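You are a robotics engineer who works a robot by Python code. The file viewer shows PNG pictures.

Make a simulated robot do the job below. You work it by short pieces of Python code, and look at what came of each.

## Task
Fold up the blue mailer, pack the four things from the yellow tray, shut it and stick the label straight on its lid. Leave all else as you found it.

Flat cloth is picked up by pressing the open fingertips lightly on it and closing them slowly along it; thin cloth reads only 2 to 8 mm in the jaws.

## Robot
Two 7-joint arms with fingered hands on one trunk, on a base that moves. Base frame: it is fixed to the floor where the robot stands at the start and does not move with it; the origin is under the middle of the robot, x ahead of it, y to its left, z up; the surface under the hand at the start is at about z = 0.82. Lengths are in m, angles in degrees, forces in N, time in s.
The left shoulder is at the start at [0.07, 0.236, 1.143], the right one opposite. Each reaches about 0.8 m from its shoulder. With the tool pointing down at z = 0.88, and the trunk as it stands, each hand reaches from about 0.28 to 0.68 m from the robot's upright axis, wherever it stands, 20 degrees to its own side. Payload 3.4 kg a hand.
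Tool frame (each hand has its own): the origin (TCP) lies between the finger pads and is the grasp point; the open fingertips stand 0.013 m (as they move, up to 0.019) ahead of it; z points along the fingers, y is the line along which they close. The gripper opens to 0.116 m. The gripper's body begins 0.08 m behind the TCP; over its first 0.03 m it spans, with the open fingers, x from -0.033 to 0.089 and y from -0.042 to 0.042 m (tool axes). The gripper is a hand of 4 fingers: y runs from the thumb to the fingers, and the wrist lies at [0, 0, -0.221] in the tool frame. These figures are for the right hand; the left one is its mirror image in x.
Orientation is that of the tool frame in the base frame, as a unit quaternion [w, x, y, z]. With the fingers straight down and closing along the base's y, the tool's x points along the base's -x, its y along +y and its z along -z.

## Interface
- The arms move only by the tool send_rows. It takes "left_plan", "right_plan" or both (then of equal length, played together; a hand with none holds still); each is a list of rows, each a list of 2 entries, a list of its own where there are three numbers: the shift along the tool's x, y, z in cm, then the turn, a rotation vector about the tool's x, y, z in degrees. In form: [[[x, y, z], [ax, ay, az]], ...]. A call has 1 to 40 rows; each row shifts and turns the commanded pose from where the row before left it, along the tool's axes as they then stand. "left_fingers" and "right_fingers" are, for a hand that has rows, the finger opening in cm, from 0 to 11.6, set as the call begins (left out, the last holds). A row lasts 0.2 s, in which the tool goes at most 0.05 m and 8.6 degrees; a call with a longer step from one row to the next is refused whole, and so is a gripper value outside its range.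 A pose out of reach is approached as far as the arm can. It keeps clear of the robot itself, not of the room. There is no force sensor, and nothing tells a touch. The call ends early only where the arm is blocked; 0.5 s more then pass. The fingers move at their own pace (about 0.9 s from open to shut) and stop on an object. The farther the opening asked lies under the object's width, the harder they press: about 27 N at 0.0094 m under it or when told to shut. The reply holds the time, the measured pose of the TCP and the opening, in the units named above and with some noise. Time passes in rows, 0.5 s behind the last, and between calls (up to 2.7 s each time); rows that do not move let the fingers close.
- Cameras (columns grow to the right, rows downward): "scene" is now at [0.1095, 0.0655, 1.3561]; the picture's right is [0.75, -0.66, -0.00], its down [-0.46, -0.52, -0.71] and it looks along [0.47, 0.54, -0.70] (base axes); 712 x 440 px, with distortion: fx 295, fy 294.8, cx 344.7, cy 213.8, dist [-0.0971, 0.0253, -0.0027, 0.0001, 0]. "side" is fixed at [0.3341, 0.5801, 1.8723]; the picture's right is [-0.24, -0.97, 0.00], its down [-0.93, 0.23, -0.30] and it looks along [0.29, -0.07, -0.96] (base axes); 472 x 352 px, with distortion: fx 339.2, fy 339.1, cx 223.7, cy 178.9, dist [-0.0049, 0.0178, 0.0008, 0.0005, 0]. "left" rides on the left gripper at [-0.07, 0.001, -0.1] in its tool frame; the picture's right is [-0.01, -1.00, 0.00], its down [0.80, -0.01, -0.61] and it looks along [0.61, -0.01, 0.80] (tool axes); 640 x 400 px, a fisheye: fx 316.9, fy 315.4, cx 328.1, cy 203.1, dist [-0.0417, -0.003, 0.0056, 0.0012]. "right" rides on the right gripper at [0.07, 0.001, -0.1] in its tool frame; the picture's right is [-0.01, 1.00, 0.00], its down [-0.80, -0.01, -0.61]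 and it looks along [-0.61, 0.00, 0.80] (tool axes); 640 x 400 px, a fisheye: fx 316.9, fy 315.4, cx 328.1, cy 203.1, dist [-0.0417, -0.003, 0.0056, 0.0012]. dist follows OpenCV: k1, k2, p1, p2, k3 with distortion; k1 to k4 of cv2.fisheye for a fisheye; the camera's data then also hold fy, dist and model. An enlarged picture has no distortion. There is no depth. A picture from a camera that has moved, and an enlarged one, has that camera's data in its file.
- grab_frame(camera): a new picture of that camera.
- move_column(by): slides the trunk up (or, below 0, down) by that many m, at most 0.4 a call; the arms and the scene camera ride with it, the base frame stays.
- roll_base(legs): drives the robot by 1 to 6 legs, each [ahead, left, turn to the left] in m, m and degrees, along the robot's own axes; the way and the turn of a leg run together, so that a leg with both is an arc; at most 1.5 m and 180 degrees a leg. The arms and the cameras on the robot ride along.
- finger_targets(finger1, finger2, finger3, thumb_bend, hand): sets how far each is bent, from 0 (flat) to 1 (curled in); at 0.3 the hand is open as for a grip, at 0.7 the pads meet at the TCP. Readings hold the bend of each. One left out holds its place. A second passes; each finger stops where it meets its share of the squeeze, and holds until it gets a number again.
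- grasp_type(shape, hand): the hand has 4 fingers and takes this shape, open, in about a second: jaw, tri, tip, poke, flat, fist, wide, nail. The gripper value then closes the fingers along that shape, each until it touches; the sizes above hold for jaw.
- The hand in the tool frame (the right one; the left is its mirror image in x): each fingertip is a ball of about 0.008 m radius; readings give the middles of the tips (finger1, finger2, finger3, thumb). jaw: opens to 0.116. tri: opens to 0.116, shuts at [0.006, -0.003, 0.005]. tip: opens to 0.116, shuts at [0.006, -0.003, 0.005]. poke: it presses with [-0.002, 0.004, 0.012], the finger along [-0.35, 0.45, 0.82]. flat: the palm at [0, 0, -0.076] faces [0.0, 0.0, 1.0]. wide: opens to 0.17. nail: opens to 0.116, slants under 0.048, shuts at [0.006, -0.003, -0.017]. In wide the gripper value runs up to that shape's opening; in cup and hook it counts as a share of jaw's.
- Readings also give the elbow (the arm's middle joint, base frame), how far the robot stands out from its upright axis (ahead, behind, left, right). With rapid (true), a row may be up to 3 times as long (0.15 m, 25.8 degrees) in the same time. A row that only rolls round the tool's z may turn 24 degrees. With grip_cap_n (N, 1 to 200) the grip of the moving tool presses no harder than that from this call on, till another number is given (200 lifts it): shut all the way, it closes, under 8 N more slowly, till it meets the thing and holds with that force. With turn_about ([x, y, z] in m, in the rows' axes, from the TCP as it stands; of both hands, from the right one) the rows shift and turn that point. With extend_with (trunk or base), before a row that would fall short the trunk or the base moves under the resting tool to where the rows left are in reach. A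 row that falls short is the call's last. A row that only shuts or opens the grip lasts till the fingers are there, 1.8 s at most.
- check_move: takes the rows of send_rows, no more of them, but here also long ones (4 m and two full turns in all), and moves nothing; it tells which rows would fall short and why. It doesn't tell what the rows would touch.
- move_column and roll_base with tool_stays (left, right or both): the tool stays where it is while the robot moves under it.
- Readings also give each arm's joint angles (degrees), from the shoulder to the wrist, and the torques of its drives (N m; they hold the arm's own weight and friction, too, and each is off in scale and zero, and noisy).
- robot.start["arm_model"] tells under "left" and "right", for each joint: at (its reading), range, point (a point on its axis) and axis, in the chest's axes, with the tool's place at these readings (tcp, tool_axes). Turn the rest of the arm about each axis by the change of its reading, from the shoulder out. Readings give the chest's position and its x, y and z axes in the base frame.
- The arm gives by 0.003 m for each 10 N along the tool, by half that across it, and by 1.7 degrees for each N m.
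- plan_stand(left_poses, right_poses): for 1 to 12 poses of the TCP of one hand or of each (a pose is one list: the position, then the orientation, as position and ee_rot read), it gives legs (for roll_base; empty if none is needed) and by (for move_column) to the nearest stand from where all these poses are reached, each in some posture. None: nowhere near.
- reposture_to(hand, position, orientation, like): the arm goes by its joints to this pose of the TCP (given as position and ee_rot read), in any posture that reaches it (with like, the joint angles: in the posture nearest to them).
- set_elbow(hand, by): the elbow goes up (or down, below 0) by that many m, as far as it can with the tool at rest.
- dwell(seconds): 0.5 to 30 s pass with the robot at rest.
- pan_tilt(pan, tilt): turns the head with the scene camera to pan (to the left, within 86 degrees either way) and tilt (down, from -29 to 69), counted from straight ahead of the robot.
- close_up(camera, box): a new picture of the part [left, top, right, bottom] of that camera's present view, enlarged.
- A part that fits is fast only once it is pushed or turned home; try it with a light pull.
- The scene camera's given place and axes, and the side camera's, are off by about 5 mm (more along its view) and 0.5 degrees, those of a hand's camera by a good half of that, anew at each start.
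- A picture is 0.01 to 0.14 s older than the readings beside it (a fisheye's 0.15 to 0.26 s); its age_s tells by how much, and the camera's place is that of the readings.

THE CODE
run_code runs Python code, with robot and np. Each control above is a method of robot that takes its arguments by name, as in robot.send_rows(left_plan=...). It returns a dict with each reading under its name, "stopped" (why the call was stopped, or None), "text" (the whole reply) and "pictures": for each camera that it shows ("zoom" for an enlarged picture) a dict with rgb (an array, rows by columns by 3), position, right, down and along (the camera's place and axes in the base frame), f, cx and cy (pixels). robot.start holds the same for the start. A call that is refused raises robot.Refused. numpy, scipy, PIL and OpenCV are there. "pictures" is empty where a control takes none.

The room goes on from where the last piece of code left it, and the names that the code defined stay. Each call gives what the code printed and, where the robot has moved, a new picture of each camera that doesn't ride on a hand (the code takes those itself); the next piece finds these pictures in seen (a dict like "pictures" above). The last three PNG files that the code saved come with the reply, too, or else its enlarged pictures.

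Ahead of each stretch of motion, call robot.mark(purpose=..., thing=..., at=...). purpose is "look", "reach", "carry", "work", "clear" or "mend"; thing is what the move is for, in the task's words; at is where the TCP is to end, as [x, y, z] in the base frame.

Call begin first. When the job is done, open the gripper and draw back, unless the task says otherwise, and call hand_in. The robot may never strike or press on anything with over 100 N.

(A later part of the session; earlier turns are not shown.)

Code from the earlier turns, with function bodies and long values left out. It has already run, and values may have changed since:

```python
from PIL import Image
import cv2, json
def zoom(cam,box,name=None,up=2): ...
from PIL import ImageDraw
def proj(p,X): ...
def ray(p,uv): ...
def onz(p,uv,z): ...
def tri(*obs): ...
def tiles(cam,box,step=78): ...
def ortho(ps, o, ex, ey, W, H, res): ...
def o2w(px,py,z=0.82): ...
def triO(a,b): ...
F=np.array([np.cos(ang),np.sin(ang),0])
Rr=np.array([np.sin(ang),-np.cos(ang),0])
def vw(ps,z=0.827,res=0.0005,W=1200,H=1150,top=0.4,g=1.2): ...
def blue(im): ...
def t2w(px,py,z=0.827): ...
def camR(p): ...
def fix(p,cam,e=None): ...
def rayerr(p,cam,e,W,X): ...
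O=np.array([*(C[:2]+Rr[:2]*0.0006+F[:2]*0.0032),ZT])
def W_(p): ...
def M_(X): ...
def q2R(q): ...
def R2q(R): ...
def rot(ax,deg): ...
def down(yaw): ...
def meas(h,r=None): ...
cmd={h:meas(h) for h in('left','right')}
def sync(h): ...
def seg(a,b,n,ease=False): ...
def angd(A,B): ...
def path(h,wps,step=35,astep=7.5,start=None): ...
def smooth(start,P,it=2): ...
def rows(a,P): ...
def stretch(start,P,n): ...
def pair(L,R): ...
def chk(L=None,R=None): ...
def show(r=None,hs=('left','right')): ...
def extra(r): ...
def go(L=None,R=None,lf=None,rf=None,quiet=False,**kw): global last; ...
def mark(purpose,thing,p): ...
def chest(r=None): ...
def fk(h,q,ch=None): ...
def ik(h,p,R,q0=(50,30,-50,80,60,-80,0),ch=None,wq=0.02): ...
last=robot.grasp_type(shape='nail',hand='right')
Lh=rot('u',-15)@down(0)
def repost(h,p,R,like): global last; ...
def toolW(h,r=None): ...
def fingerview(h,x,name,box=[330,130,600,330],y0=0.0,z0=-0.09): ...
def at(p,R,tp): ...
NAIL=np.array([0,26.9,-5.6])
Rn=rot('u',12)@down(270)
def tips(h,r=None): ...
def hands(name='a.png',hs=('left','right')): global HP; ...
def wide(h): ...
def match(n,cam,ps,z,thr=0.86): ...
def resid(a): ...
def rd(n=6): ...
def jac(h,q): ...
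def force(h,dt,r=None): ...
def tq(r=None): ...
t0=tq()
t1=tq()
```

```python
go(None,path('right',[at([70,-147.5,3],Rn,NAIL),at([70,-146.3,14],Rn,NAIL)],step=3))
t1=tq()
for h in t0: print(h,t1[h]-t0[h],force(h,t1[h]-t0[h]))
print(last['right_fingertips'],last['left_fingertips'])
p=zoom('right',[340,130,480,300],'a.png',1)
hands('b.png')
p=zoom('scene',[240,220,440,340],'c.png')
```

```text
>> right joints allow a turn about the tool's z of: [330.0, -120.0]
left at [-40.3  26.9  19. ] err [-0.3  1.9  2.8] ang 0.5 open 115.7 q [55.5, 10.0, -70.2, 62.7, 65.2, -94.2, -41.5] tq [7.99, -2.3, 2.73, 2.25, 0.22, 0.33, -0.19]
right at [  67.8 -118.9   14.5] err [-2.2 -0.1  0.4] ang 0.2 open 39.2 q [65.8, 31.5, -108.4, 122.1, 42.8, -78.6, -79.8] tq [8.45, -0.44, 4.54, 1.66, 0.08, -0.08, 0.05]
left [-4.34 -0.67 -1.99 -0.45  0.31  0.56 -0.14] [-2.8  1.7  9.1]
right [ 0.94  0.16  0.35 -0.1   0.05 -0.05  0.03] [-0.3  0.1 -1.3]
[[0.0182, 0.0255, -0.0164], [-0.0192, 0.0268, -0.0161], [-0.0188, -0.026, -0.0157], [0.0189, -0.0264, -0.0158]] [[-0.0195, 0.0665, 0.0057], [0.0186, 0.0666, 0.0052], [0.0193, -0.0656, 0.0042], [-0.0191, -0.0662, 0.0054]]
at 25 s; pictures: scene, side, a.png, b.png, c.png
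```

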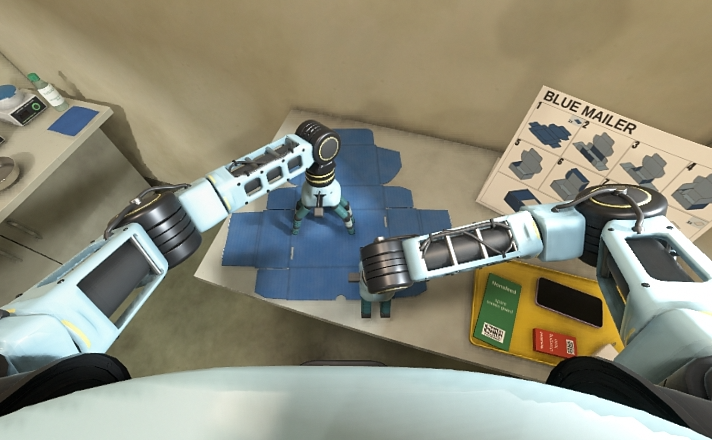

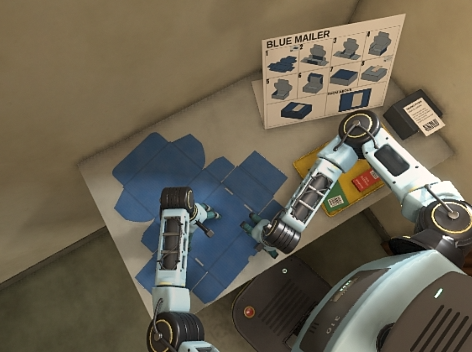

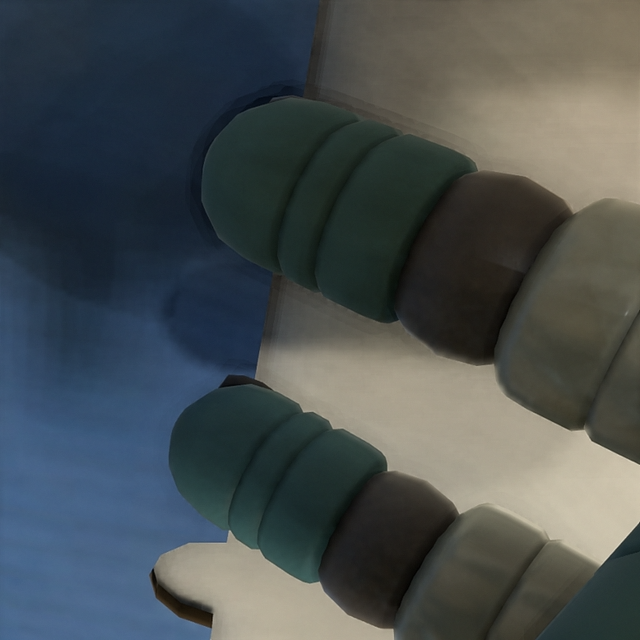

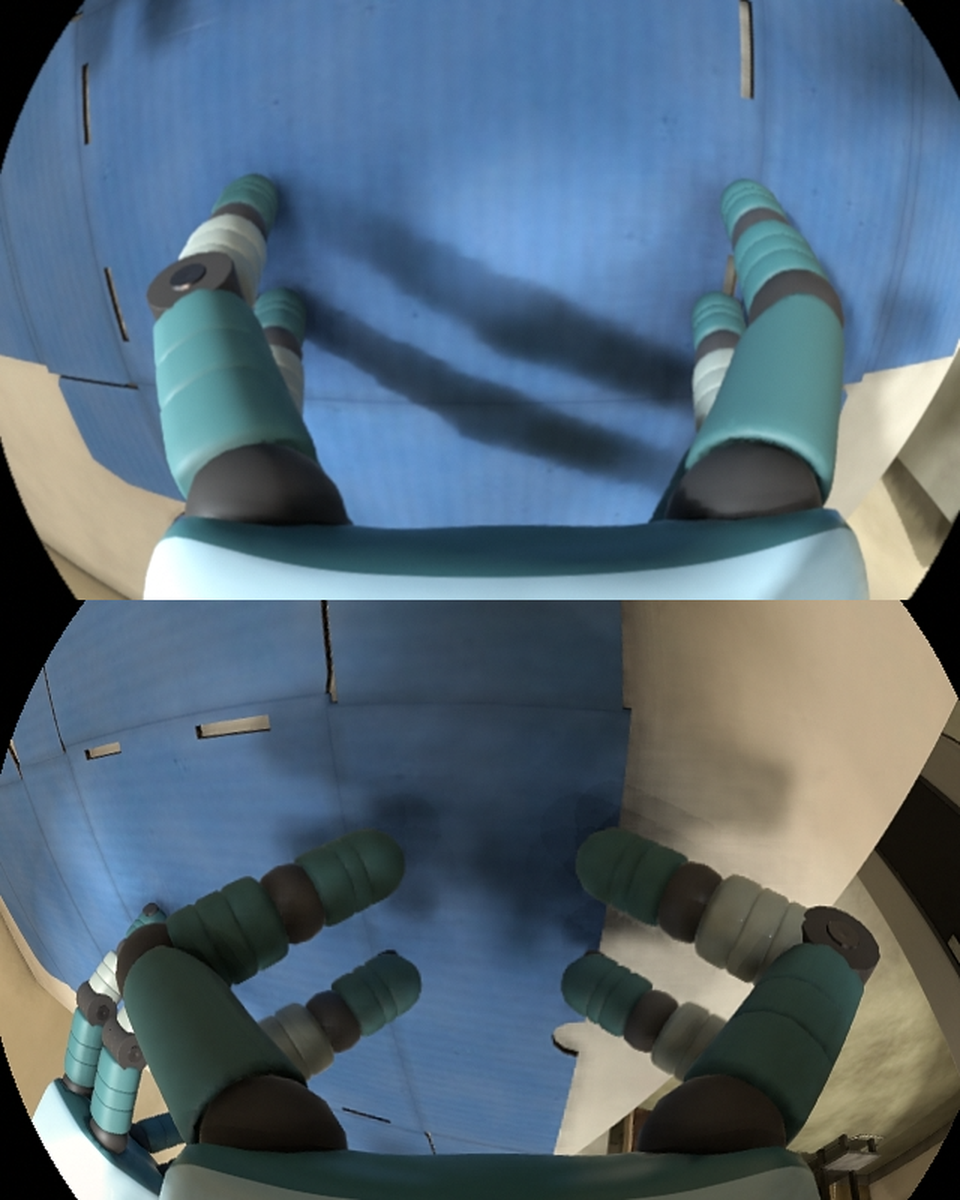

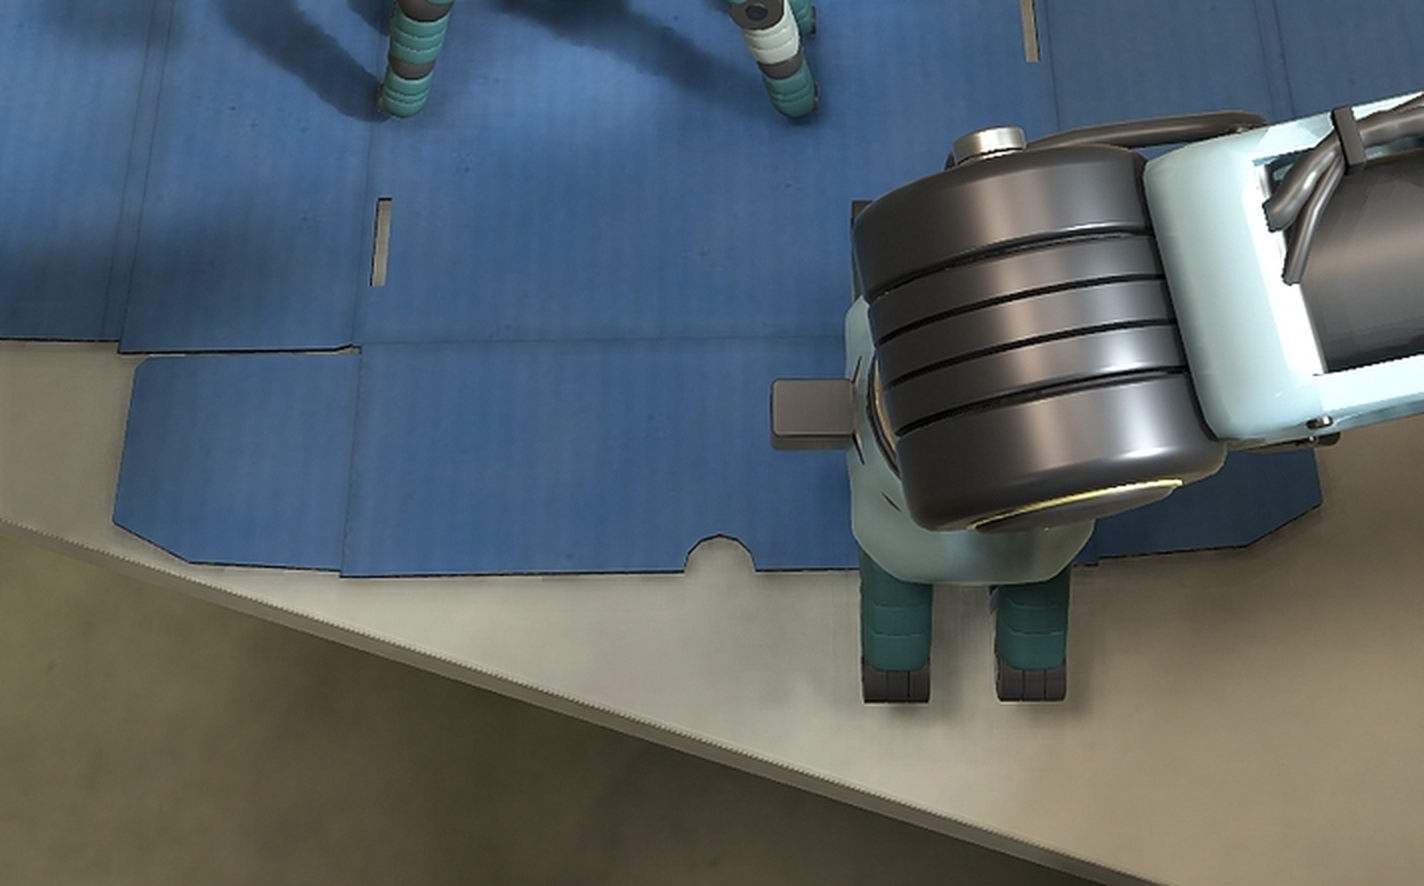

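```python
def topview(cam,box,name,z=2,u0=-450,u1=300,v0=-300,v1=400,res=0.7,step=None,grid=True,g=1.25):
    ps=[fix(p,cam) for p in tiles(cam,box,step or (110 if cam=='side' else 160))]
    W=int((u1-u0)/res);H=int((v1-v0)/res)
    im=ortho(ps,W_([u0,v1,z]),Rr,-F,W,H,res/1000)
    I=Image.fromarray(np.clip(im*g,0,255).astype(np.uint8)); d=ImageDraw.Draw(I,'RGBA')
    if grid:
        for u in range(int(np.ceil(u0/50))*50,u1,50): x=(u-u0)/res; d.line([(x,0),(x,H)],fill=(255,255,0,70)); d.text((x+2,2),str(u),fill=(255,255,0))
        for v in range(int(np.ceil(v0/50))*50,v1,50): y=(v1-v)/res; d.line([(0,y),(W,y)],fill=(255,255,0,70)); d.text((2,y+2),str(v),fill=(255,255,0))
    I.save(name)
topview('side',[50,90,330,350],'a.png',z=0)
N=fix(robot.grab_frame(camera='scene')['pictures']['scene'],'scene')
for z in (0.75,0.82,0.9): print(z,M_(onz(N,(112,110),z)),M_(onz(N,(55,162),z)))
print(M_(onz(N,(157,192),0)))
```

```text
0.75 [-882.0391  583.0324  -68.5   ] [-973.814   320.3192  -68.5   ]
0.82 [-792.4639  492.3606    1.5   ] [-875.0044  256.0818    1.5   ]
0.9 [-690.0924  388.7356   81.5   ] [-762.0791  182.6677   81.5   ]
[-1165.3457   740.8381  -818.5   ]
at 25 s; pictures: a.png
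```

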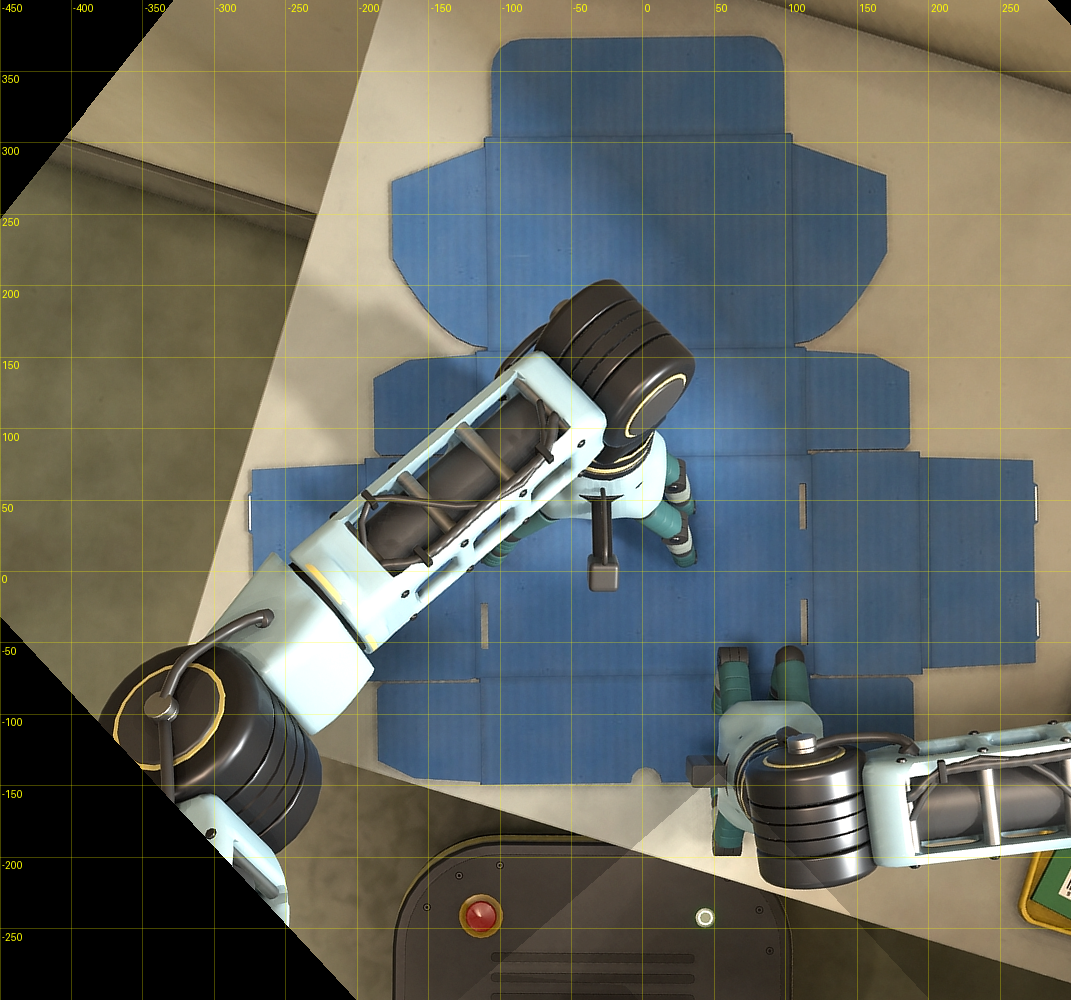

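```python
BX=dict(c=np.array([0.5,3.5,0]),psi=0.7)
def BR(b=None): return rot('w',(b or BX)['psi'])
def B(p,R=None,b=None):
    b=b or BX; q=b['c']+BR(b)@np.array(p,float)
    return q if R is None else (q,BR(b)@R)
def Bi(p,b=None): b=b or BX; return BR(b).T@(np.array(p,float)-b['c'])
def over(p): # mm beyond the table's edge
    return max(-(p[1]+199+0.303*p[0])*0.957, -(p[0]+303-0.3*p[1])*0.958)
def frame(z,y):
    z=np.array(z,float);z/=np.linalg.norm(z); y=np.array(y,float); y=y-z*(y@z); y/=np.linalg.norm(y); return np.stack([np.cross(y,z),y,z],1)
def flapR(al,ga,sgn=1):
    al,ga=np.radians([al,ga]); return frame(np.cos(ga)*np.array([np.cos(al),0,-np.sin(al)])+np.sin(ga)*np.array([0,1,0]),sgn*np.array([np.sin(al),0,np.cos(al)]))
ql=last['left_joint angles']; qr=last['right_joint angles']
for b in [dict(c=np.array([-110,-35,0.]),psi=0),dict(c=np.array([-90,-40,0.]),psi=10),dict(c=np.array([-100,-35,0.]),psi=7)]:
    print(b,'overhang flap',[round(over(B(p,b=b))) for p in([-171,218,0],[-171,270,0],[-155,200,0])],'front',round(over(B([-75,-151,0],b=b))),'side',[round(over(B(p,b=b))) for p in([-272,-60,0],[-272,0,0],[-272,60,0])])
    p=B([-75,-175,-8],rot('v',-10)@rot('u',12)@down(0),b); print(' front',ik('left',*p,q0=ql))
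    for al,ga in[(35,25),(45,25),(45,35)]:
        p=B([-150,228,10],flapR(al,ga),b); print(' flap',al,ga,ik('left',*p,q0=ql))
    p=B([35,0,12],down(180),b); print(' hold',ik('right',*p,q0=qr))
b=dict(c=np.array([-90,-40,0.]),psi=10)
def longchk(h,poses): 
    try: print(robot.check_move(**{h+'_plan':rows(cmd[h],poses)})['text'])
    except robot.Refused as e: print('refused',e)
longchk('left',[B([-40,22,60],Lh,b),B([-75,-175,-8],rot('v',-10)@rot('u',12)@down(0),b),B([-150,228,10],flapR(45,25),b)])
```

```text
{'c': array([-110.,  -35.,    0.]), 'psi': 0} overhang flap [32, 46, 11] front 41 side [48, 66, 83]
 front (array([ 31.2,  74.6, -94.3, 140.7,  17.3, -56.8,  -3.4]), np.float64(0.0), array([-488., -318.,  341.]))
 flap 35 25 (array([  54. ,   24.3,  -61.7,   11.4,  138.6,  -62.8, -126.7]), np.float64(6.6), array([-321., -151.,  286.]))
 flap 45 25 (array([  50.8,   33. ,  -61.2,   32.8,  124.9,  -52.3, -114.2]), np.float64(0.0), array([-359., -171.,  285.]))
 flap 45 35 (array([  42.6,   41. ,  -60. ,   51. ,  127.8,  -35.3, -112.3]), np.float64(0.0), array([-392., -207.,  274.]))
 hold (array([ 67.4,  -1.8, -99.5,  72.1,  70.6, -75.6, -12.1]), np.float64(0.0), array([ 204., -123.,  318.]))
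{'c': array([-90., -40.,   0.]), 'psi': 10} overhang flap [35, 59, 13] front 43 side [50, 27, 54]
 front (array([ 31.1,  60.2, -98.3, 140.5,  10. , -71.9,  14.7]), np.float64(0.0), array([-456., -289.,  289.]))
 flap 35 25 (array([  39.4,   46.4,  -61.5,   53.1,  143. ,  -40.5, -114.3]), np.float64(0.0), array([-413., -226.,  277.]))
 flap 45 25 (array([ 40.2,  49.6, -61.8,  62.7, 121.9, -34.1, -96.8]), np.float64(0.0), array([-424., -231.,  287.]))
 flap 45 35 (array([ 35. ,  53. , -62.1,  72. , 121.3, -17.9, -95. ]), np.float64(0.0), array([-435., -251.,  284.]))
 hold (array([ 67.8,   2.3, -99.6,  76.4,  70.3, -75.4, -21.9]), np.float64(0.0), array([ 224., -120.,  319.]))
{'c': array([-100.,  -35.,    0.]), 'psi': 7} overhang flap [40, 61, 18] front 40 side [37, 45, 69]
 front (array([ 31. ,  65.8, -96.5, 140.9,  12.3, -66.4,   8.8]), np.float64(0.0), array([-470., -300.,  308.]))
 flap 35 25 (array([  43.7,   40.1,  -61. ,   40.9,  141.1,  -48.5, -117.2]), np.float64(0.0), array([-389., -202.,  275.]))
 flap 45 25 (array([  43.3,   44.6,  -60.9,   53.4,  123.1,  -40.5, -102.6]), np.float64(0.0), array([-406., -212.,  283.]))
 flap 45 35 (array([  37.4,   49.1,  -60.9,   64.7,  125.2,  -24.1, -102.4]), np.float64(0.0), array([-422., -237.,  279.]))
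 hold (array([ 67.8,  -0. , -99.5,  73.3,  70.8, -75.3, -19.7]), np.float64(0.0), array([ 213., -121.,  319.]))
every row is in reach
left fingertips at the last pose, as now bent (base frame): [[0.518, 0.832, 0.866], [0.536, 0.864, 0.878], [0.471, 0.932, 0.785], [0.455, 0.9, 0.773]]
at 25 s; pictures: scene, side
```

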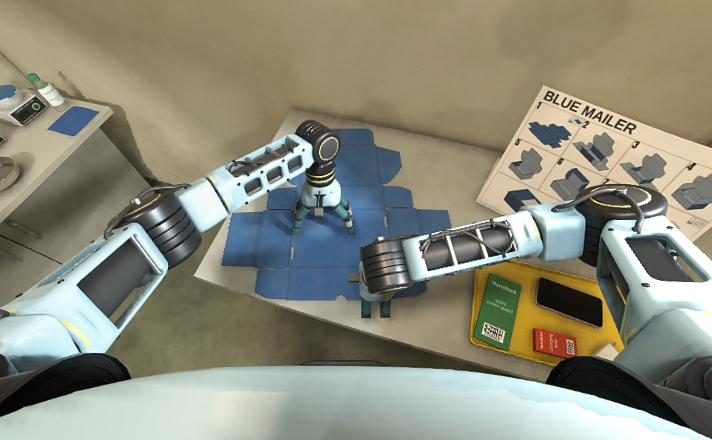

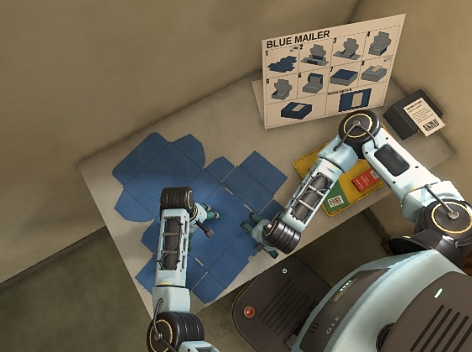

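```python
b=dict(c=np.array([-100,-35,0.]),psi=8)
pl=B(Bi(cmd['left'][0]),BR().T@cmd['left'][1],b)
Lp=seg(cmd['left'],pl,11,ease=True)
Rp=smooth(cmd['right'],path('right',[([66,-115,45],rot('u',8)@down(255)),([30,-60,70],down(195))],step=14,astep=7.5))
chk(Lp,Rp)
mark('carry','blue mailer, to overhang the table corner',pl[0])
go(Lp,Rp)
last=robot.grasp_type(shape='jaw',hand='right')
BX=b
topview('side',[50,90,330,350],'a.png',z=2,u0=-450,u1=250,v0=-300,v1=400)
```

```text
12 rows: every row is in reach
left fingertips at the last pose, as now bent (base frame): [[0.444, 0.611, 0.835], [0.472, 0.635, 0.825], [0.387, 0.735, 0.826], [0.359, 0.711, 0.835]]
right fingertips at the last pose, as now bent (base frame): [[0.444, 0.51, 0.905], [0.469, 0.539, 0.905], [0.508, 0.504, 0.905], [0.482, 0.476, 0.905]]
  >> left joints allow a turn about the tool's z of: [140.0, -220.0]
  >> right joints allow a turn about the tool's z of: [220.0, -150.0]
left at [-141.9  -17.7   18.9] err [1.1 1.1 2.7] ang 0.5 open 115.9 q [47.9, 34.2, -67.1, 89.0, 68.4, -93.8, -33.5] tq [7.71, 1.87, 3.12, 0.6, -0.4, -0.62, -0.04]
right at [ 27.9 -59.8  68.9] err [-2.1  0.2 -1.1] ang 0.3 open 39.4 q [60.3, 23.4, -83.6, 105.0, 62.5, -91.3, -25.6] tq [9.71, -1.55, 5.32, 1.5, 0.21, 0.06, 0.05]
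at 29 s; pictures: scene, side, a.png
```

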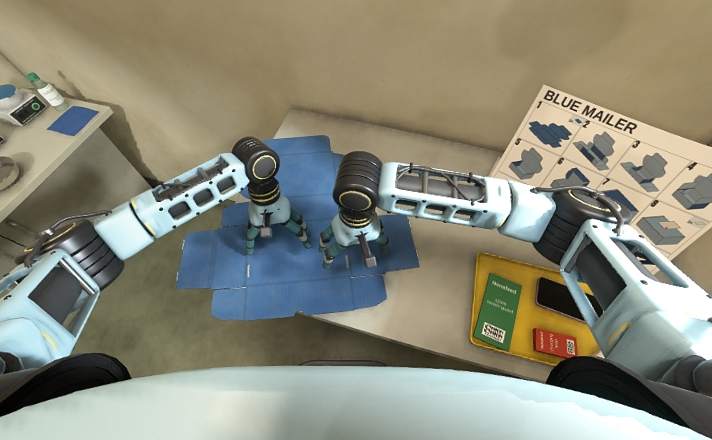

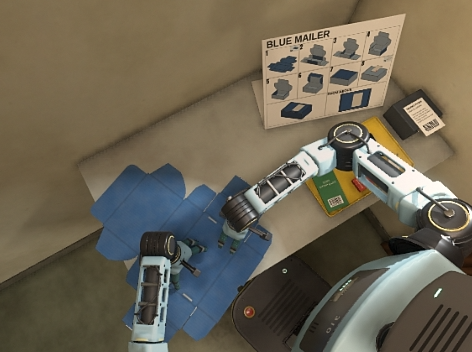

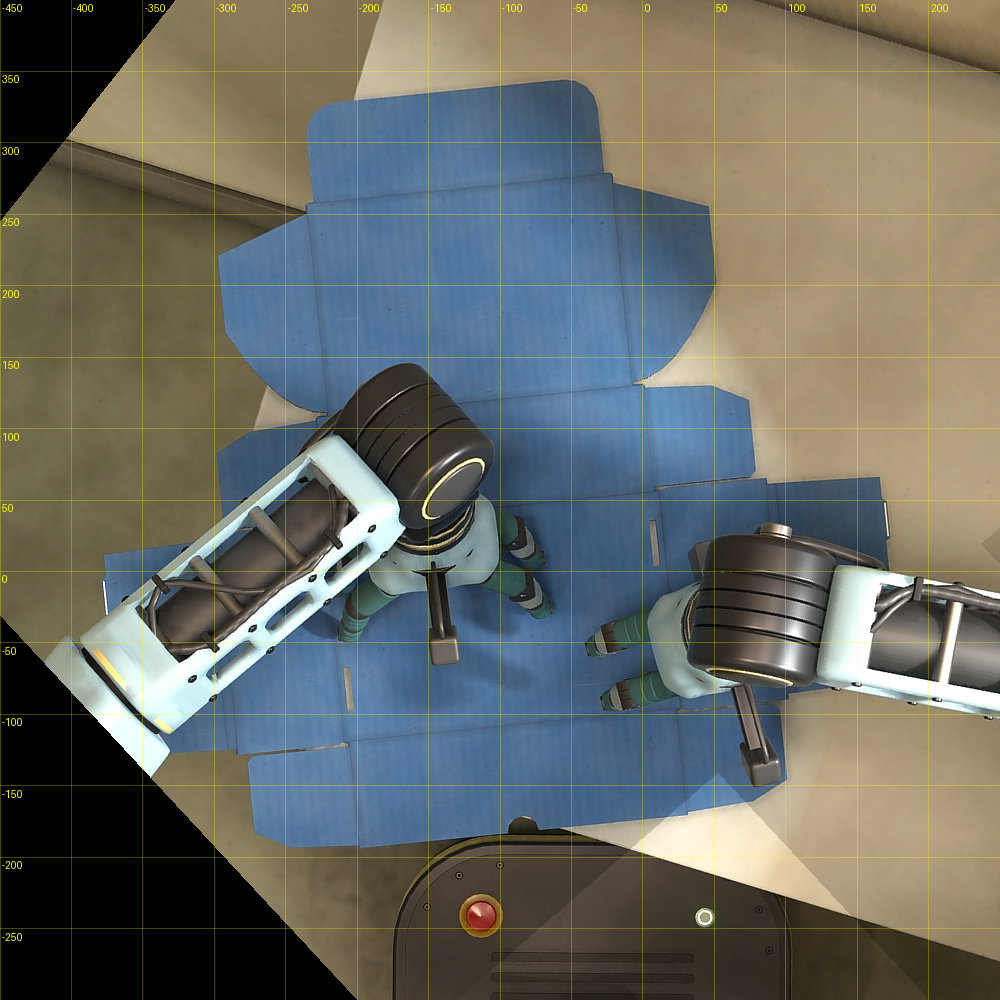

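```python
BX=dict(c=np.array([-98.8,-30,0.]),psi=5.8)
# mailer model: panel -> (parent, hinge point, hinge axis, outline)
def mir(P): return [(-x,y) for x,y in P]
PAN={'base':(None,None,None,[(-118,-76),(118,-76),(118,76),(-118,76)]),
'front':('base',(0,-76),(-1,0,0),[(-115,-76),(115,-76),(115,-150.7),(-115,-150.7)]),
'back':('base',(0,76),(1,0,0),[(-115,76),(115,76),(115,151.2),(-115,151.2)]),
'lid':('back',(0,151.2),(1,0,0),[(-106.7,151.2),(106.7,151.2),(106.7,300),(-106.7,300)]),
'tuck':('lid',(0,300),(1,0,0),[(-102,300),(102,300),(102,346),(95,362),(80,368.7),(-80,368.7),(-95,362),(-102,346),(-102,300)])}
for n,s in(('R',1),('L',-1)):
    f=(lambda P:P) if s==1 else mir; ax=(0,-s,0)
    PAN['fe'+n]=('front',(115*s,0),ax,f([(115,-79.5),(183,-79.5),(186.6,-83),(186.6,-133),(162,-145),(115,-148)]))
    PAN['be'+n]=('back',(115*s,0),ax,f([(115,79.5),(183,79.5),(186.6,83),(186.6,133.5),(162,145.5),(115,148.5)]))
    PAN['fl'+n]=('lid',(106.7*s,0),ax,f([(106.7,153),(118,156),(137,169),(152,186),(172,216),(172,270),(106.7,293)]))
    PAN['out'+n]=('base',(118*s,0),ax,f([(118,-77),(193,-77),(193,77),(118,77)]))
    PAN['sp'+n]=('out'+n,(193*s,0),ax,f([(193,-73),(199.4,-73),(199.4,73),(193,73)]))
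    PAN['in'+n]=('sp'+n,(199.4*s,0),ax,f([(199.4,-73),(272.2,-70.4),(272.2,-55),(275,-53),(275,-28),(272.2,-26),(272.2,26),(275,28),(275,53),(272.2,55),(272.2,70.4),(199.4,73)]))
ANG={k:0.0 for k in PAN}
def ptf(k,A=None):
    A=A or ANG
    par,hp,ax,_=PAN[k]
    if par is None: return np.eye(3),np.zeros(3)
    R,t=ptf(par,A); Ri=rot(ax,A[k]); p=np.array([hp[0],hp[1],1.0]); return R@Ri,R@(p-Ri@p)+t
def pp(k,xy,A=None,b=None,z=1.0):
    R,t=ptf(k,A); return B(R@np.array([xy[0],xy[1],z])+t,b=b)
def overlay(p,name=None,A=None,b=None,up=1,g=1.2,keys=None):
    I=Image.fromarray(np.clip(p['rgb']*g,0,255).astype(np.uint8)); I=I.resize((int(I.width*up),int(I.height*up)),Image.LANCZOS); d=ImageDraw.Draw(I)
    for k in keys or PAN:
        Q=np.array([W_(pp(k,xy,A,b)) for xy in PAN[k][3]]); Q=np.vstack([Q,Q[:1]])
        Q=np.concatenate([np.linspace(Q[i],Q[i+1],8) for i in range(len(Q)-1)])
        d.line([tuple(x) for x in (proj(p,Q)+0.5)*up-0.5],fill=(255,60,60),width=1)
    if name:I.save(name)
    return I
def Z(cam,box): return fix(robot.close_up(camera=cam,box=list(box))['pictures']['zoom'],cam)
def boxaround(cam,p,half):
    q=fix(robot.grab_frame(camera=cam)['pictures'][cam],cam); x,y=proj(q,W_(p)); H,W=q['rgb'].shape[:2]
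    hx=half;hy=half*H/W if cam in('scene','side') else half
    x=np.clip(x,hx,W-hx);y=np.clip(y,hy,H-hy)
    return [int(x-hx),int(y-hy),int(x+hx),int(y+hy)]
ZV={}
def look(p=(0,0,50),hs=130,hd=75,ov=True):
    ZV['scene']=Z('scene',boxaround('scene',B(p),hs)); ZV['side']=Z('side',boxaround('side',B(p),hd))
    overlay(ZV['scene'],'a.png',up=1.6,keys=None if ov else ['base']); overlay(ZV['side'],'b.png',up=2.2,keys=None if ov else ['base'])
# left: leading tips (toward +v) of the shut hand
RF=rot('v',-8)@rot('u',15)@down(0)
TIPL=np.array([19,0,5.])
print(RF[:,0])
def ball2d(th,phi,L=74.7,s=8,rb=8.5):
    # ball centre (outward distance from crease, height) for wall angle th, finger lean phi
    t,f=np.radians([th,phi]); er=np.array([np.cos(t),np.sin(t)]); et=np.array([-np.sin(t),np.cos(t)])
    if th<90-phi:
        n=np.array([-np.cos(f),np.sin(f)]); d=np.array([-np.sin(f),-np.cos(f)])
        return L*er-et*1-rb*n+s*d+[0,1]
    return (L-s)*er-(rb+1)*et+[0,1]
def fw(th,gap=0,u=-72):
    o,hh=ball2d(th,15); return at(B([u,-76-o-gap,hh]),BR()@RF,TIPL)
hold=B([35,5,12.7],down(180))
p0=fw(0,8)
Lp=smooth(cmd['left'],path('left',[(cmd['left'][0]+[0,0,25],None,14),(B([-75,-130,60]),BR()@rot('v',-5)@rot('u',8)@down(0),25),(p0[0]+[0,-5,35],p0[1],20),p0+(12,)]))
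Rp=smooth(cmd['right'],path('right',[(cmd['right'][0]+[-5,2,0],None,2),(hold[0]+[10,0,35],hold[1],16),(hold[0]+[0,0,6],None,10),hold+(3,)]))
chk(Lp,Rp)
mark('reach','blue mailer, front wall',p0[0])
t0=tq()
go(Lp,Rp,lf=10)
print(tips('left'),last['left_fingertips'])
look((0,-50,20))
```

```text
[-0.036   0.9659  0.2563]
16 rows: left hand would fall short: row 10, 11, 12, 13 (row 10: joint 4 at its end (1 is at the shoulder); short by 0.017 m and 2.0 degrees; another posture of the arm reaches the last pose; with extend_with the robot looks for a place from which the rows are in reach)
left fingertips at the last pose, as now bent (base frame): [[0.271, 0.508, 0.808], [0.299, 0.532, 0.818], [0.217, 0.634, 0.799], [0.189, 0.61, 0.79]]
right fingertips at the last pose, as now bent (base frame): [[0.401, 0.645, 0.827], [0.43, 0.67, 0.827], [0.512, 0.569, 0.827], [0.482, 0.546, 0.827]]
  >> left hand out of reach, approached as far as the arm can: row 10 (row 10: joint 4 at its end (1 is at the shoulder); short by 0.017 m and 2.0 degrees)
  >> left joints allow a turn about the tool's z of: [180.0, -250.0]
  >> right joints allow a turn about the tool's z of: [210.0, -150.0]
left at [-157.7 -165.4   53.2] err [-5.9 55.4 63.2] ang 8.3 open 8.9 q [29.7, 62.9, -71.7, 143.8, 38.6, -83.1, -5.9] tq [4.74, 2.43, 3.94, 3.26, -0.23, 0.15, -0.09]
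right at [-53.2 -23.6  44.2] err [11.3 -2.1 31.5] ang 0.8 open 116.1 q [59.8, 4.3, -83.6, 80.1, 59.6, -88.3, -22.4] tq [10.95, -3.03, 5.0, 2.13, 0.28, -0.03, -0.03]
[[-142.1 -181.9   47.2]
 [-146.6 -145.4   51.9]
 [-172.6 -147.6   50.2]
 [-167.7 -184.5   44.2]] [[-0.0188, 0.0132, 0.0048], [0.0183, 0.013, 0.0048], [0.0189, -0.0132, 0.0043], [-0.0188, -0.0126, 0.0056]]
at 32 s; pictures: scene, side, a.png, b.png
```

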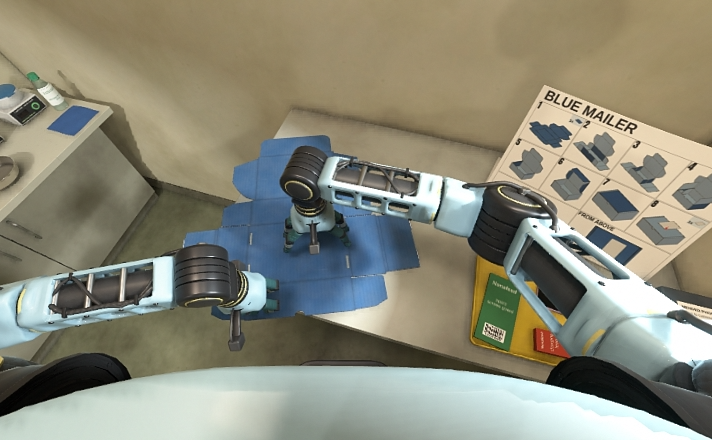

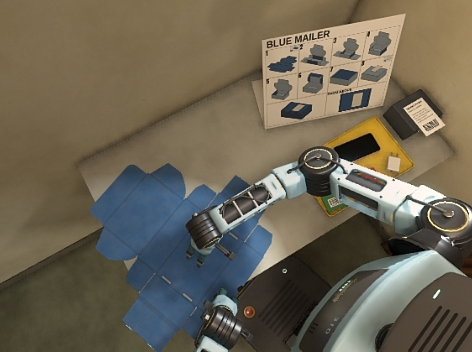

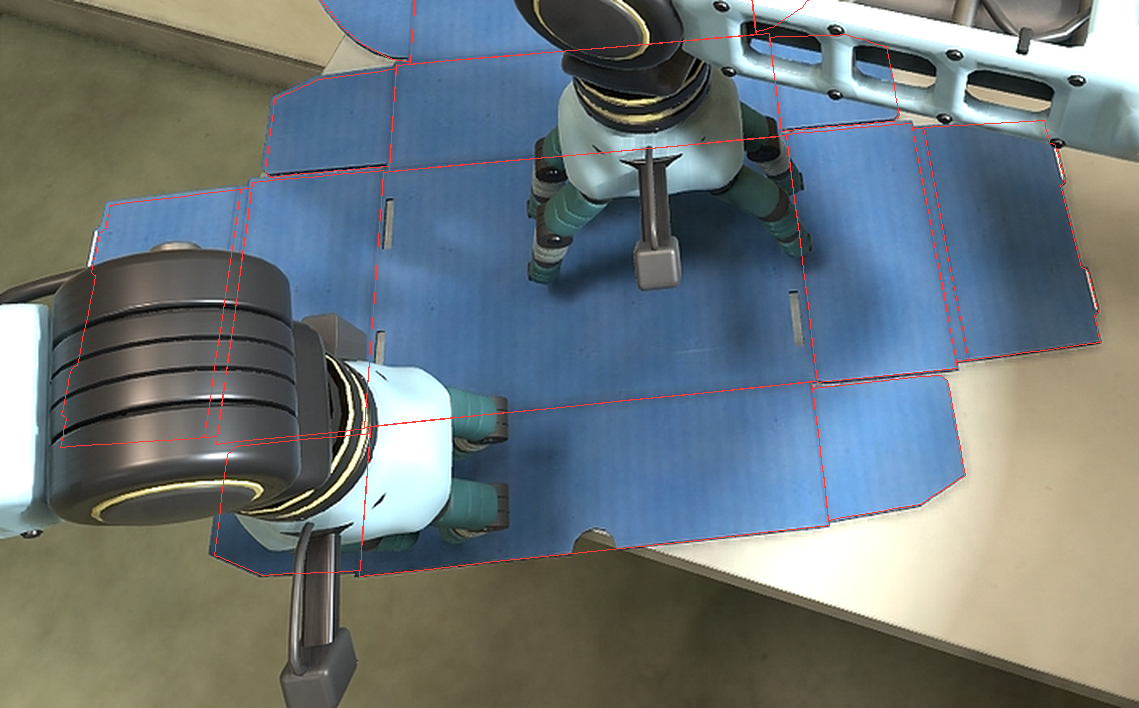

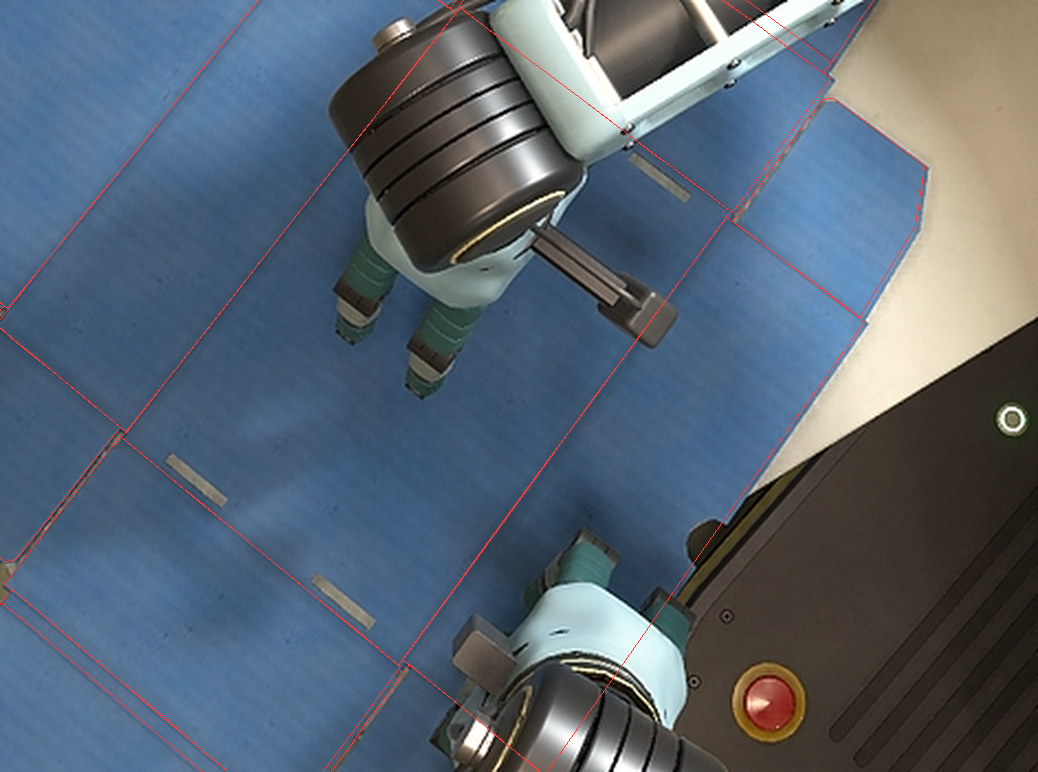

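```python
import re
def cmdfit(h):
    t=robot.check_move(**{h+'_plan':[[[0,0,0],[0,0,0]]]})['text']
    X=np.array(json.loads(re.search(r'\[\[.*\]\]',[l for l in t.split('\n') if l.startswith(h+' fingertips')][0]).group(0)))
    X=np.array([M_(x) for x in X]); T_=np.array(last[h+'_fingertips'])*1000
    p,R=meas(h); return X.mean(0)-(p+R@T_.mean(0))
print(cmdfit('left'),cmdfit('right'), Lp[9][0]-meas('left')[0], Rp[9][0]-meas('right')[0])
def chk(L=None,R=None,strict=True):
    L,R=pair(L,R); n=len(L or R); k={}
    idx=list(range(n)) if n<=40 else sorted(set(np.round(np.linspace(0,n-1,40)).astype(int)))
    if L:k['left_plan']=rows(cmd['left'],[L[i] for i in idx])
    if R:k['right_plan']=rows(cmd['right'],[R[i] for i in idx])
    t=robot.check_move(**k)['text']; ok='every row is in reach' in t
    print(n,'rows:',' | '.join(l for l in t.split('\n') if 'fingertips' not in l))
    if strict and not ok: raise RuntimeError('not in reach')
    return ok
def fingerpts(y,z):
    m=np.array([25,-82.]); t=np.array([y,z]); d=np.linalg.norm(t-m); L1,L2=51.6,47
    d=min(d,L1+L2-0.01); a=(L1*L1-L2*L2+d*d)/(2*d); hh=np.sqrt(max(L1*L1-a*a,0)); e=(t-m)/np.linalg.norm(t-m)
    k=m+a*e+hh*np.array([e[1],-e[0]])
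    return [(*(m+(k-m)*s),10) for s in np.linspace(0,1,7)]+[(*(k+(t-k)*s),9.5-1.5*s) for s in np.linspace(0,1,11)[1:]]
def handS(h,op,tz=5):
    S=[];N=[]; sx=1 if h=='right' else -1
    for nm,x,sy in(('f1',19,1),('f2',-19,1),('f3',-19,-1),('th',19,-1)):
        for i,(y,z,r) in enumerate(fingerpts(op/2+8,tz)): S.append((x*sx,y*sy,z,r)); N.append(nm+'.%d'%i)
    for x in(-21,0,21):
        for y in(-30,-10,10,30):
            for z in(-88,-105,-122): S.append((x,y,z,12)); N.append('palm')
    for x,z,r in((74,-103,17),(55,-115,8),(40,-125,8),(70,-130,8)): S.append((x*sx,0,z,r)); N.append('cam')
    for x,z in((-45,-105),(-45,-125)): S.append((x*sx,0,z,14)); N.append('block')
    S.append((0,0,-150,38));N.append('flange'); S.append((0,0,-180,40));N.append('flange'); S.append((0,0,-221,56));N.append('wrist')
    return np.array(S,float),N
def polyd(P,xy):
    P=np.array(P,float); A_=P; B_=np.roll(P,-1,0); e=B_-A_; ee=np.maximum((e*e).sum(1),1e-9)
    t=np.clip(((xy[:,None]-A_)*e).sum(-1)/ee,0,1); d=np.linalg.norm(xy[:,None]-A_-t[...,None]*e,axis=-1).min(1)
    c=((A_[:,1]>xy[:,None,1])!=(B_[:,1]>xy[:,None,1]))&(xy[:,None,0]<A_[:,0]+e[:,0]*(xy[:,None,1]-A_[:,1])/np.where(e[:,1]==0,1e-9,e[:,1]))
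    return np.where(c.sum(1)%2==1,0,d)
def pdist(pose,SN,k,A=None,b=None):
    S,N=SN; X=pose[0]+S[:,:3]@pose[1].T; b=b or BX; X=(X-b['c'])@BR(b); R,t=ptf(k,A); X=(X-t)@R
    d=np.hypot(polyd(PAN[k][3],X[:,:2]),X[:,2]-1)-1-S[:,3]; i=d.argmin(); return d[i],N[i],X[i]
def tdist(pose,SN):
    S,N=SN; X=pose[0]+S[:,:3]@pose[1].T; o=np.array([max(over(x),0) for x in X]); hz=np.where(X[:,2]>0,X[:,2],np.minimum(X[:,2]+25,0))
    d=np.hypot(o,hz)-S[:,3]; i=d.argmin(); return d[i],N[i]
def near(pose,SN,A=None,b=None,lim=12):
    o={k:pdist(pose,SN,k,A,b)[:2] for k in PAN}; o['table']=tdist(pose,SN)
    return {k:(round(float(v[0]),1),v[1]) for k,v in o.items() if v[0]<lim}
def hh(pl,SL,pr,SR):
    X=pl[0]+SL[0][:,:3]@pl[1].T; Y=pr[0]+SR[0][:,:3]@pr[1].T
    d=np.linalg.norm(X[:,None]-Y,axis=-1)-SL[0][:,3][:,None]-SR[0][:,3]; i,j=np.unravel_index(d.argmin(),d.shape); return round(d.min()),SL[1][i],SR[1][j]
def AA(**k): A=dict(ANG); A.update(k); return A
def touch(pose,SN,k,A,dirn,gap=0,b=None):
    # slide the hand along dirn until it touches panel k
    p=pose[0]-dirn*40
    for _ in range(200):
        d=pdist((p,pose[1]),SN,k,A,b)[0]-gap
        if d<0.05: break
        p=p+dirn*max(d*0.8,0.05)
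    return p,pose[1]
SL=handS('left',10); SR=handS('right',116)
RF=BR()@rot('u',14)@rot('v',-38)@down(0)
FW={}
for th in [0,10,20,30,40,50,60,70,80,90,100,110]:
    o,h_=ball2d(th,14,s=6); A=AA(front=th)
    pose=touch(at(B([-58,-76-o,h_]),RF,TIPL),SL,'front',A,BR()@np.array([0,1.,0]))
    FW[th]=pose; print(th,np.round(Bi(pose[0])),near(pose,SL,A),hh(pose,SL,hold,SR))
```

```text
[-0.6299  0.9805  1.3728] [-0.8916  1.1385  0.15  ] [ -0.1723 -15.7978  -2.6686] [-3.1403  1.7318 -3.9708]
0 [ -61. -179.   -9.] {'front': (0.0, 'f3.6'), 'feL': (2.6, 'f3.6')} (124, 'f2.6', 'cam')
10 [ -61. -178.    4.] {'front': (0.0, 'f3.6'), 'feL': (2.5, 'f3.6')} (118, 'f2.6', 'cam')
20 [ -61. -175.   17.] {'front': (0.0, 'f3.6'), 'feL': (2.2, 'f3.6')} (111, 'f2.6', 'cam')
30 [ -61. -169.   29.] {'front': (0.0, 'f3.6'), 'feL': (2.0, 'f3.6')} (103, 'f2.6', 'cam')
40 [ -61. -162.   40.] {'front': (0.0, 'f3.6'), 'feL': (1.6, 'f3.6')} (96, 'f2.6', 'cam')
50 [ -61. -153.   49.] {'front': (0.0, 'f3.6'), 'feL': (1.3, 'f3.6')} (88, 'f2.6', 'cam')
60 [ -61. -142.   57.] {'front': (0.0, 'f3.6'), 'feL': (0.9, 'f3.6')} (81, 'f2.6', 'cam')
70 [ -61. -130.   62.] {'front': (0.0, 'f3.6'), 'feL': (0.5, 'f3.6')} (73, 'f2.9', 'cam')
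80 [ -61. -118.   66.] {'front': (0.0, 'f3.6'), 'feL': (0.2, 'f3.6')} (67, 'f2.9', 'cam')
90 [ -61. -106.   69.] {'front': (0.0, 'f3.16'), 'feL': (1.3, 'f3.6')} (62, 'f2.9', 'cam')
100 [-61. -96.  70.] {'front': (0.0, 'f3.16'), 'feL': (3.3, 'f3.6')} (56, 'f2.16', 'f1.6')
110 [-61. -85.  68.] {'front': (0.0, 'f3.16'), 'feL': (5.2, 'f3.6')} (46, 'f2.16', 'f1.6')
at 32 s; pictures: scene, side
```

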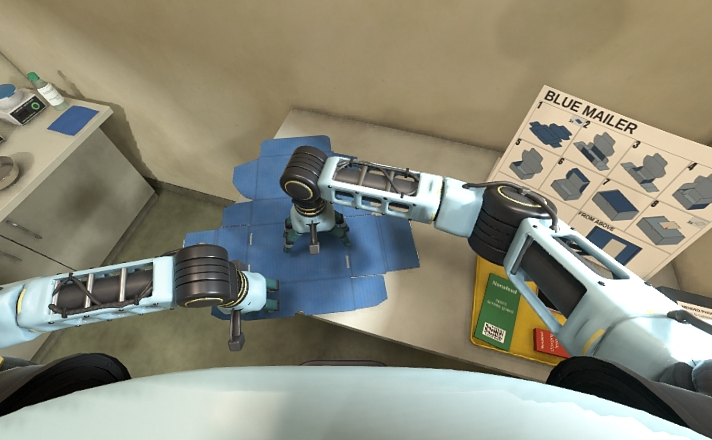

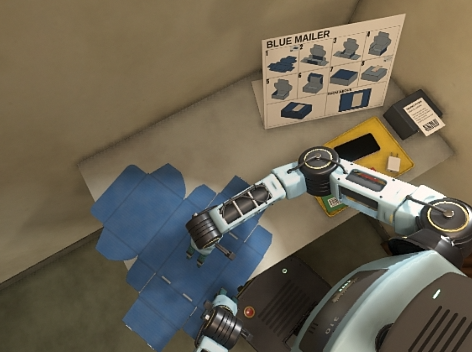

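```python
def resync(h):
    p,R=meas(h); cmd[h]=(p+cmdfit(h),R)
resync('left');resync('right')
FW={}
for th in range(0,131,5):
    o,h_=ball2d(th,14,s=np.interp(th,[0,50,85],[12,12,8])); A=AA(front=th)
    FW[th]=touch(at(B([-50,-76-o,h_]),RF,TIPL),SL,'front',A,BR()@np.array([0,1.,0]))
    if th%20==0: print(th,np.round(Bi(FW[th][0])),near(FW[th],SL,A))
hold=B([38,5,12],down(180))
dv=BR()@np.array([0,1.,0])
p0=(FW[0][0]-dv*12,RF)
Lp=smooth(cmd['left'],path('left',[(p0[0]+[0,-4,45],RF,14),(p0[0],RF,12),(FW[0][0]-dv*4,RF,6)]))
print([min(pdist(p,SL,k)[0] for k in('front','feL','outL')).round() for p in Lp])
Rp=path('right',[(hold[0]+[0,0,12],hold[1],8),hold+(3,)])
fold=[FW[t] for t in range(0,111,5)]
Rp=stretch(cmd['right'],Rp,len(Lp))
chk(Lp+fold,Rp+[hold]*len(fold))
mark('reach','blue mailer, front wall',p0[0])
t0=tq()
go(Lp,Rp)
t1=tq(); print(force('right',t1['right']-t0['right']))
mark('work','blue mailer, front wall',FW[110][0])
go(fold[:8])
look((0,-50,20))
```

```text
0 [ -53. -178.  -14.] {'front': (0.0, 'f3.5'), 'feL': (4.2, 'f3.5')}
20 [ -53. -173.   11.] {'front': (0.0, 'f3.5'), 'feL': (3.9, 'f3.5')}
40 [ -53. -160.   34.] {'front': (0.0, 'f3.5'), 'feL': (3.5, 'f3.5')}
60 [ -53. -141.   52.] {'front': (0.0, 'f3.5'), 'feL': (3.1, 'f3.5')}
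80 [ -53. -117.   64.] {'front': (0.0, 'f3.6'), 'feL': (3.6, 'f3.6')}
100 [-53. -96.  68.] {'front': (0.0, 'f3.16'), 'feL': (6.1, 'f3.6')}
120 [-53. -76.  63.] {'front': (0.0, 'f3.16'), 'feL': (9.2, 'f3.6')}
[np.float64(31.0), np.float64(29.0), np.float64(27.0), np.float64(22.0), np.float64(19.0), np.float64(17.0), np.float64(14.0), np.float64(11.0), np.float64(11.0), np.float64(10.0), np.float64(8.0), np.float64(4.0)]
35 rows: left hand would fall short: row 1, 2, 3, 4, 5, 6 (row 1: joint 4 at its end (1 is at the shoulder); short by 0.01 m and 5.0 degrees; another posture of the arm reaches the last pose; with extend_with the robot looks for a place from which the rows are in reach)
Traceback (most recent call last):
  File "code29", line 18, in <module>
    chk(Lp+fold,Rp+[hold]*len(fold))
    ~~~^^^^^^^^^^^^^^^^^^^^^^^^^^^^^
  File "code28", line 16, in chk
    if strict and not ok: raise RuntimeError('not in reach')
                          ^^^^^^^^^^^^^^^^^^^^^^^^^^^^^^^^^^
RuntimeError: not in reach
at 32 s; pictures: scene, side
```

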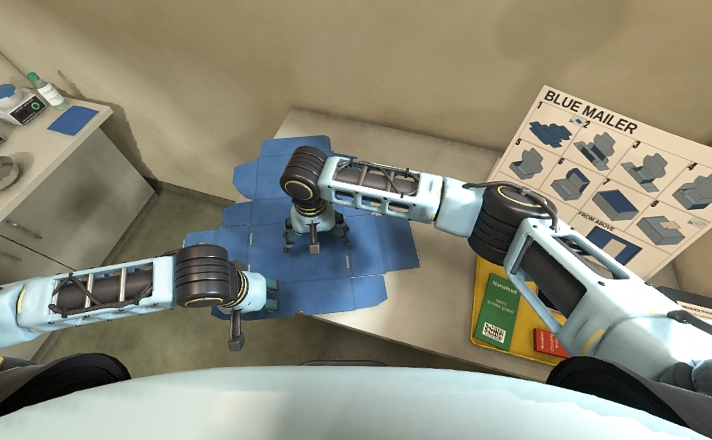

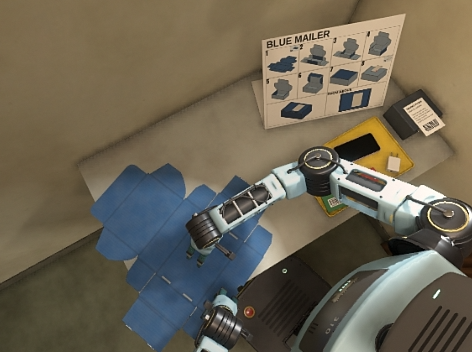

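```python
def wr(p): return np.linalg.norm(p[0]-221*p[1][:,2]-np.array([-233,-368,421]))
print(wr(cmd['left']),[round(wr(f)) for f in fold])
Lp=smooth(cmd['left'],path('left',[(cmd['left'][0]+[-4,-8,-12],BR()@rot('u',3)@rot('v',-36)@down(0),14),(p0[0]+[0,-2,36],BR()@rot('u',8)@rot('v',-40)@down(0),14),(p0[0],RF,12),(FW[0][0]-dv*4,RF,6)]),1)
print([round(wr(p)) for p in Lp])
print([float(min(pdist(p,SL,k)[0] for k in('front','feL','outL')).round()) for p in Lp])
Rp=path('right',[(hold[0]+[0,0,12],hold[1],8),hold+(3,)])
Rp=stretch(cmd['right'],Rp,len(Lp))
chk(Lp+fold,Rp+[hold]*len(fold))
mark('reach','blue mailer, front wall',p0[0])
t0=tq()
go(Lp,Rp)
t1=tq(); print(force('right',t1['right']-t0['right']))
mark('work','blue mailer, front wall',FW[110][0])
go(fold[:8])
look((0,-50,20))
```

```text
235.77142941189757 [286, 280, 275, 270, 265, 260, 256, 253, 250, 248, 247, 246, 245, 246, 247, 248, 250, 252, 255, 258, 262, 266, 270]
[234, 236, 244, 255, 265, 266, 262, 259, 258, 258, 263, 269, 276, 281, 284, 285]
[33.0, 29.0, 26.0, 23.0, 20.0, 18.0, 14.0, 10.0, 9.0, 11.0, 11.0, 10.0, 10.0, 10.0, 8.0, 4.0]
39 rows: every row is in reach
  >> left joints allow a turn about the tool's z of: [220.0, -280.0]
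  >> right joints allow a turn about the tool's z of: [210.0, -150.0]
left at [-132.1 -216.8  -15.6] err [ 1.2 -0.6 -1.1] ang 0.4 open 8.9 q [1.4, 77.1, -71.5, 132.0, 9.6, -18.1, -4.5] tq [2.69, 4.59, 2.86, 4.53, -0.14, 0.5, -0.07]
right at [-61.8 -21.5  15.2] err [-0.3 -0.3  3.2] ang 0.3 open 115.5 q [58.5, 1.3, -86.2, 73.7, 59.0, -84.0, -23.1] tq [7.1, -2.84, 2.41, 0.8, 0.44, 0.32, 0.02]
[ 1.8  0.2 10.7]
  >> left joints allow a turn about the tool's z of: [170.0, -270.0]
left at [-136.  -200.6   27.4] err [-1.  -1.8 -1.2] ang 0.4 open 8.8 q [7.4, 83.3, -71.4, 139.3, 20.6, -20.4, -9.0] tq [5.57, 4.89, 6.13, 4.74, -0.78, 1.39, -0.22]
right at [-62.4 -20.6  16.4] err [-0.9  0.6  4.4] ang 0.4 open 116.0 q [58.6, 1.3, -86.1, 73.6, 58.9, -84.0, -22.9] tq [5.5, -3.29, 1.38, 1.39, 1.07, -0.29, -0.16]
at 38 s; pictures: scene, side, a.png, b.png
```

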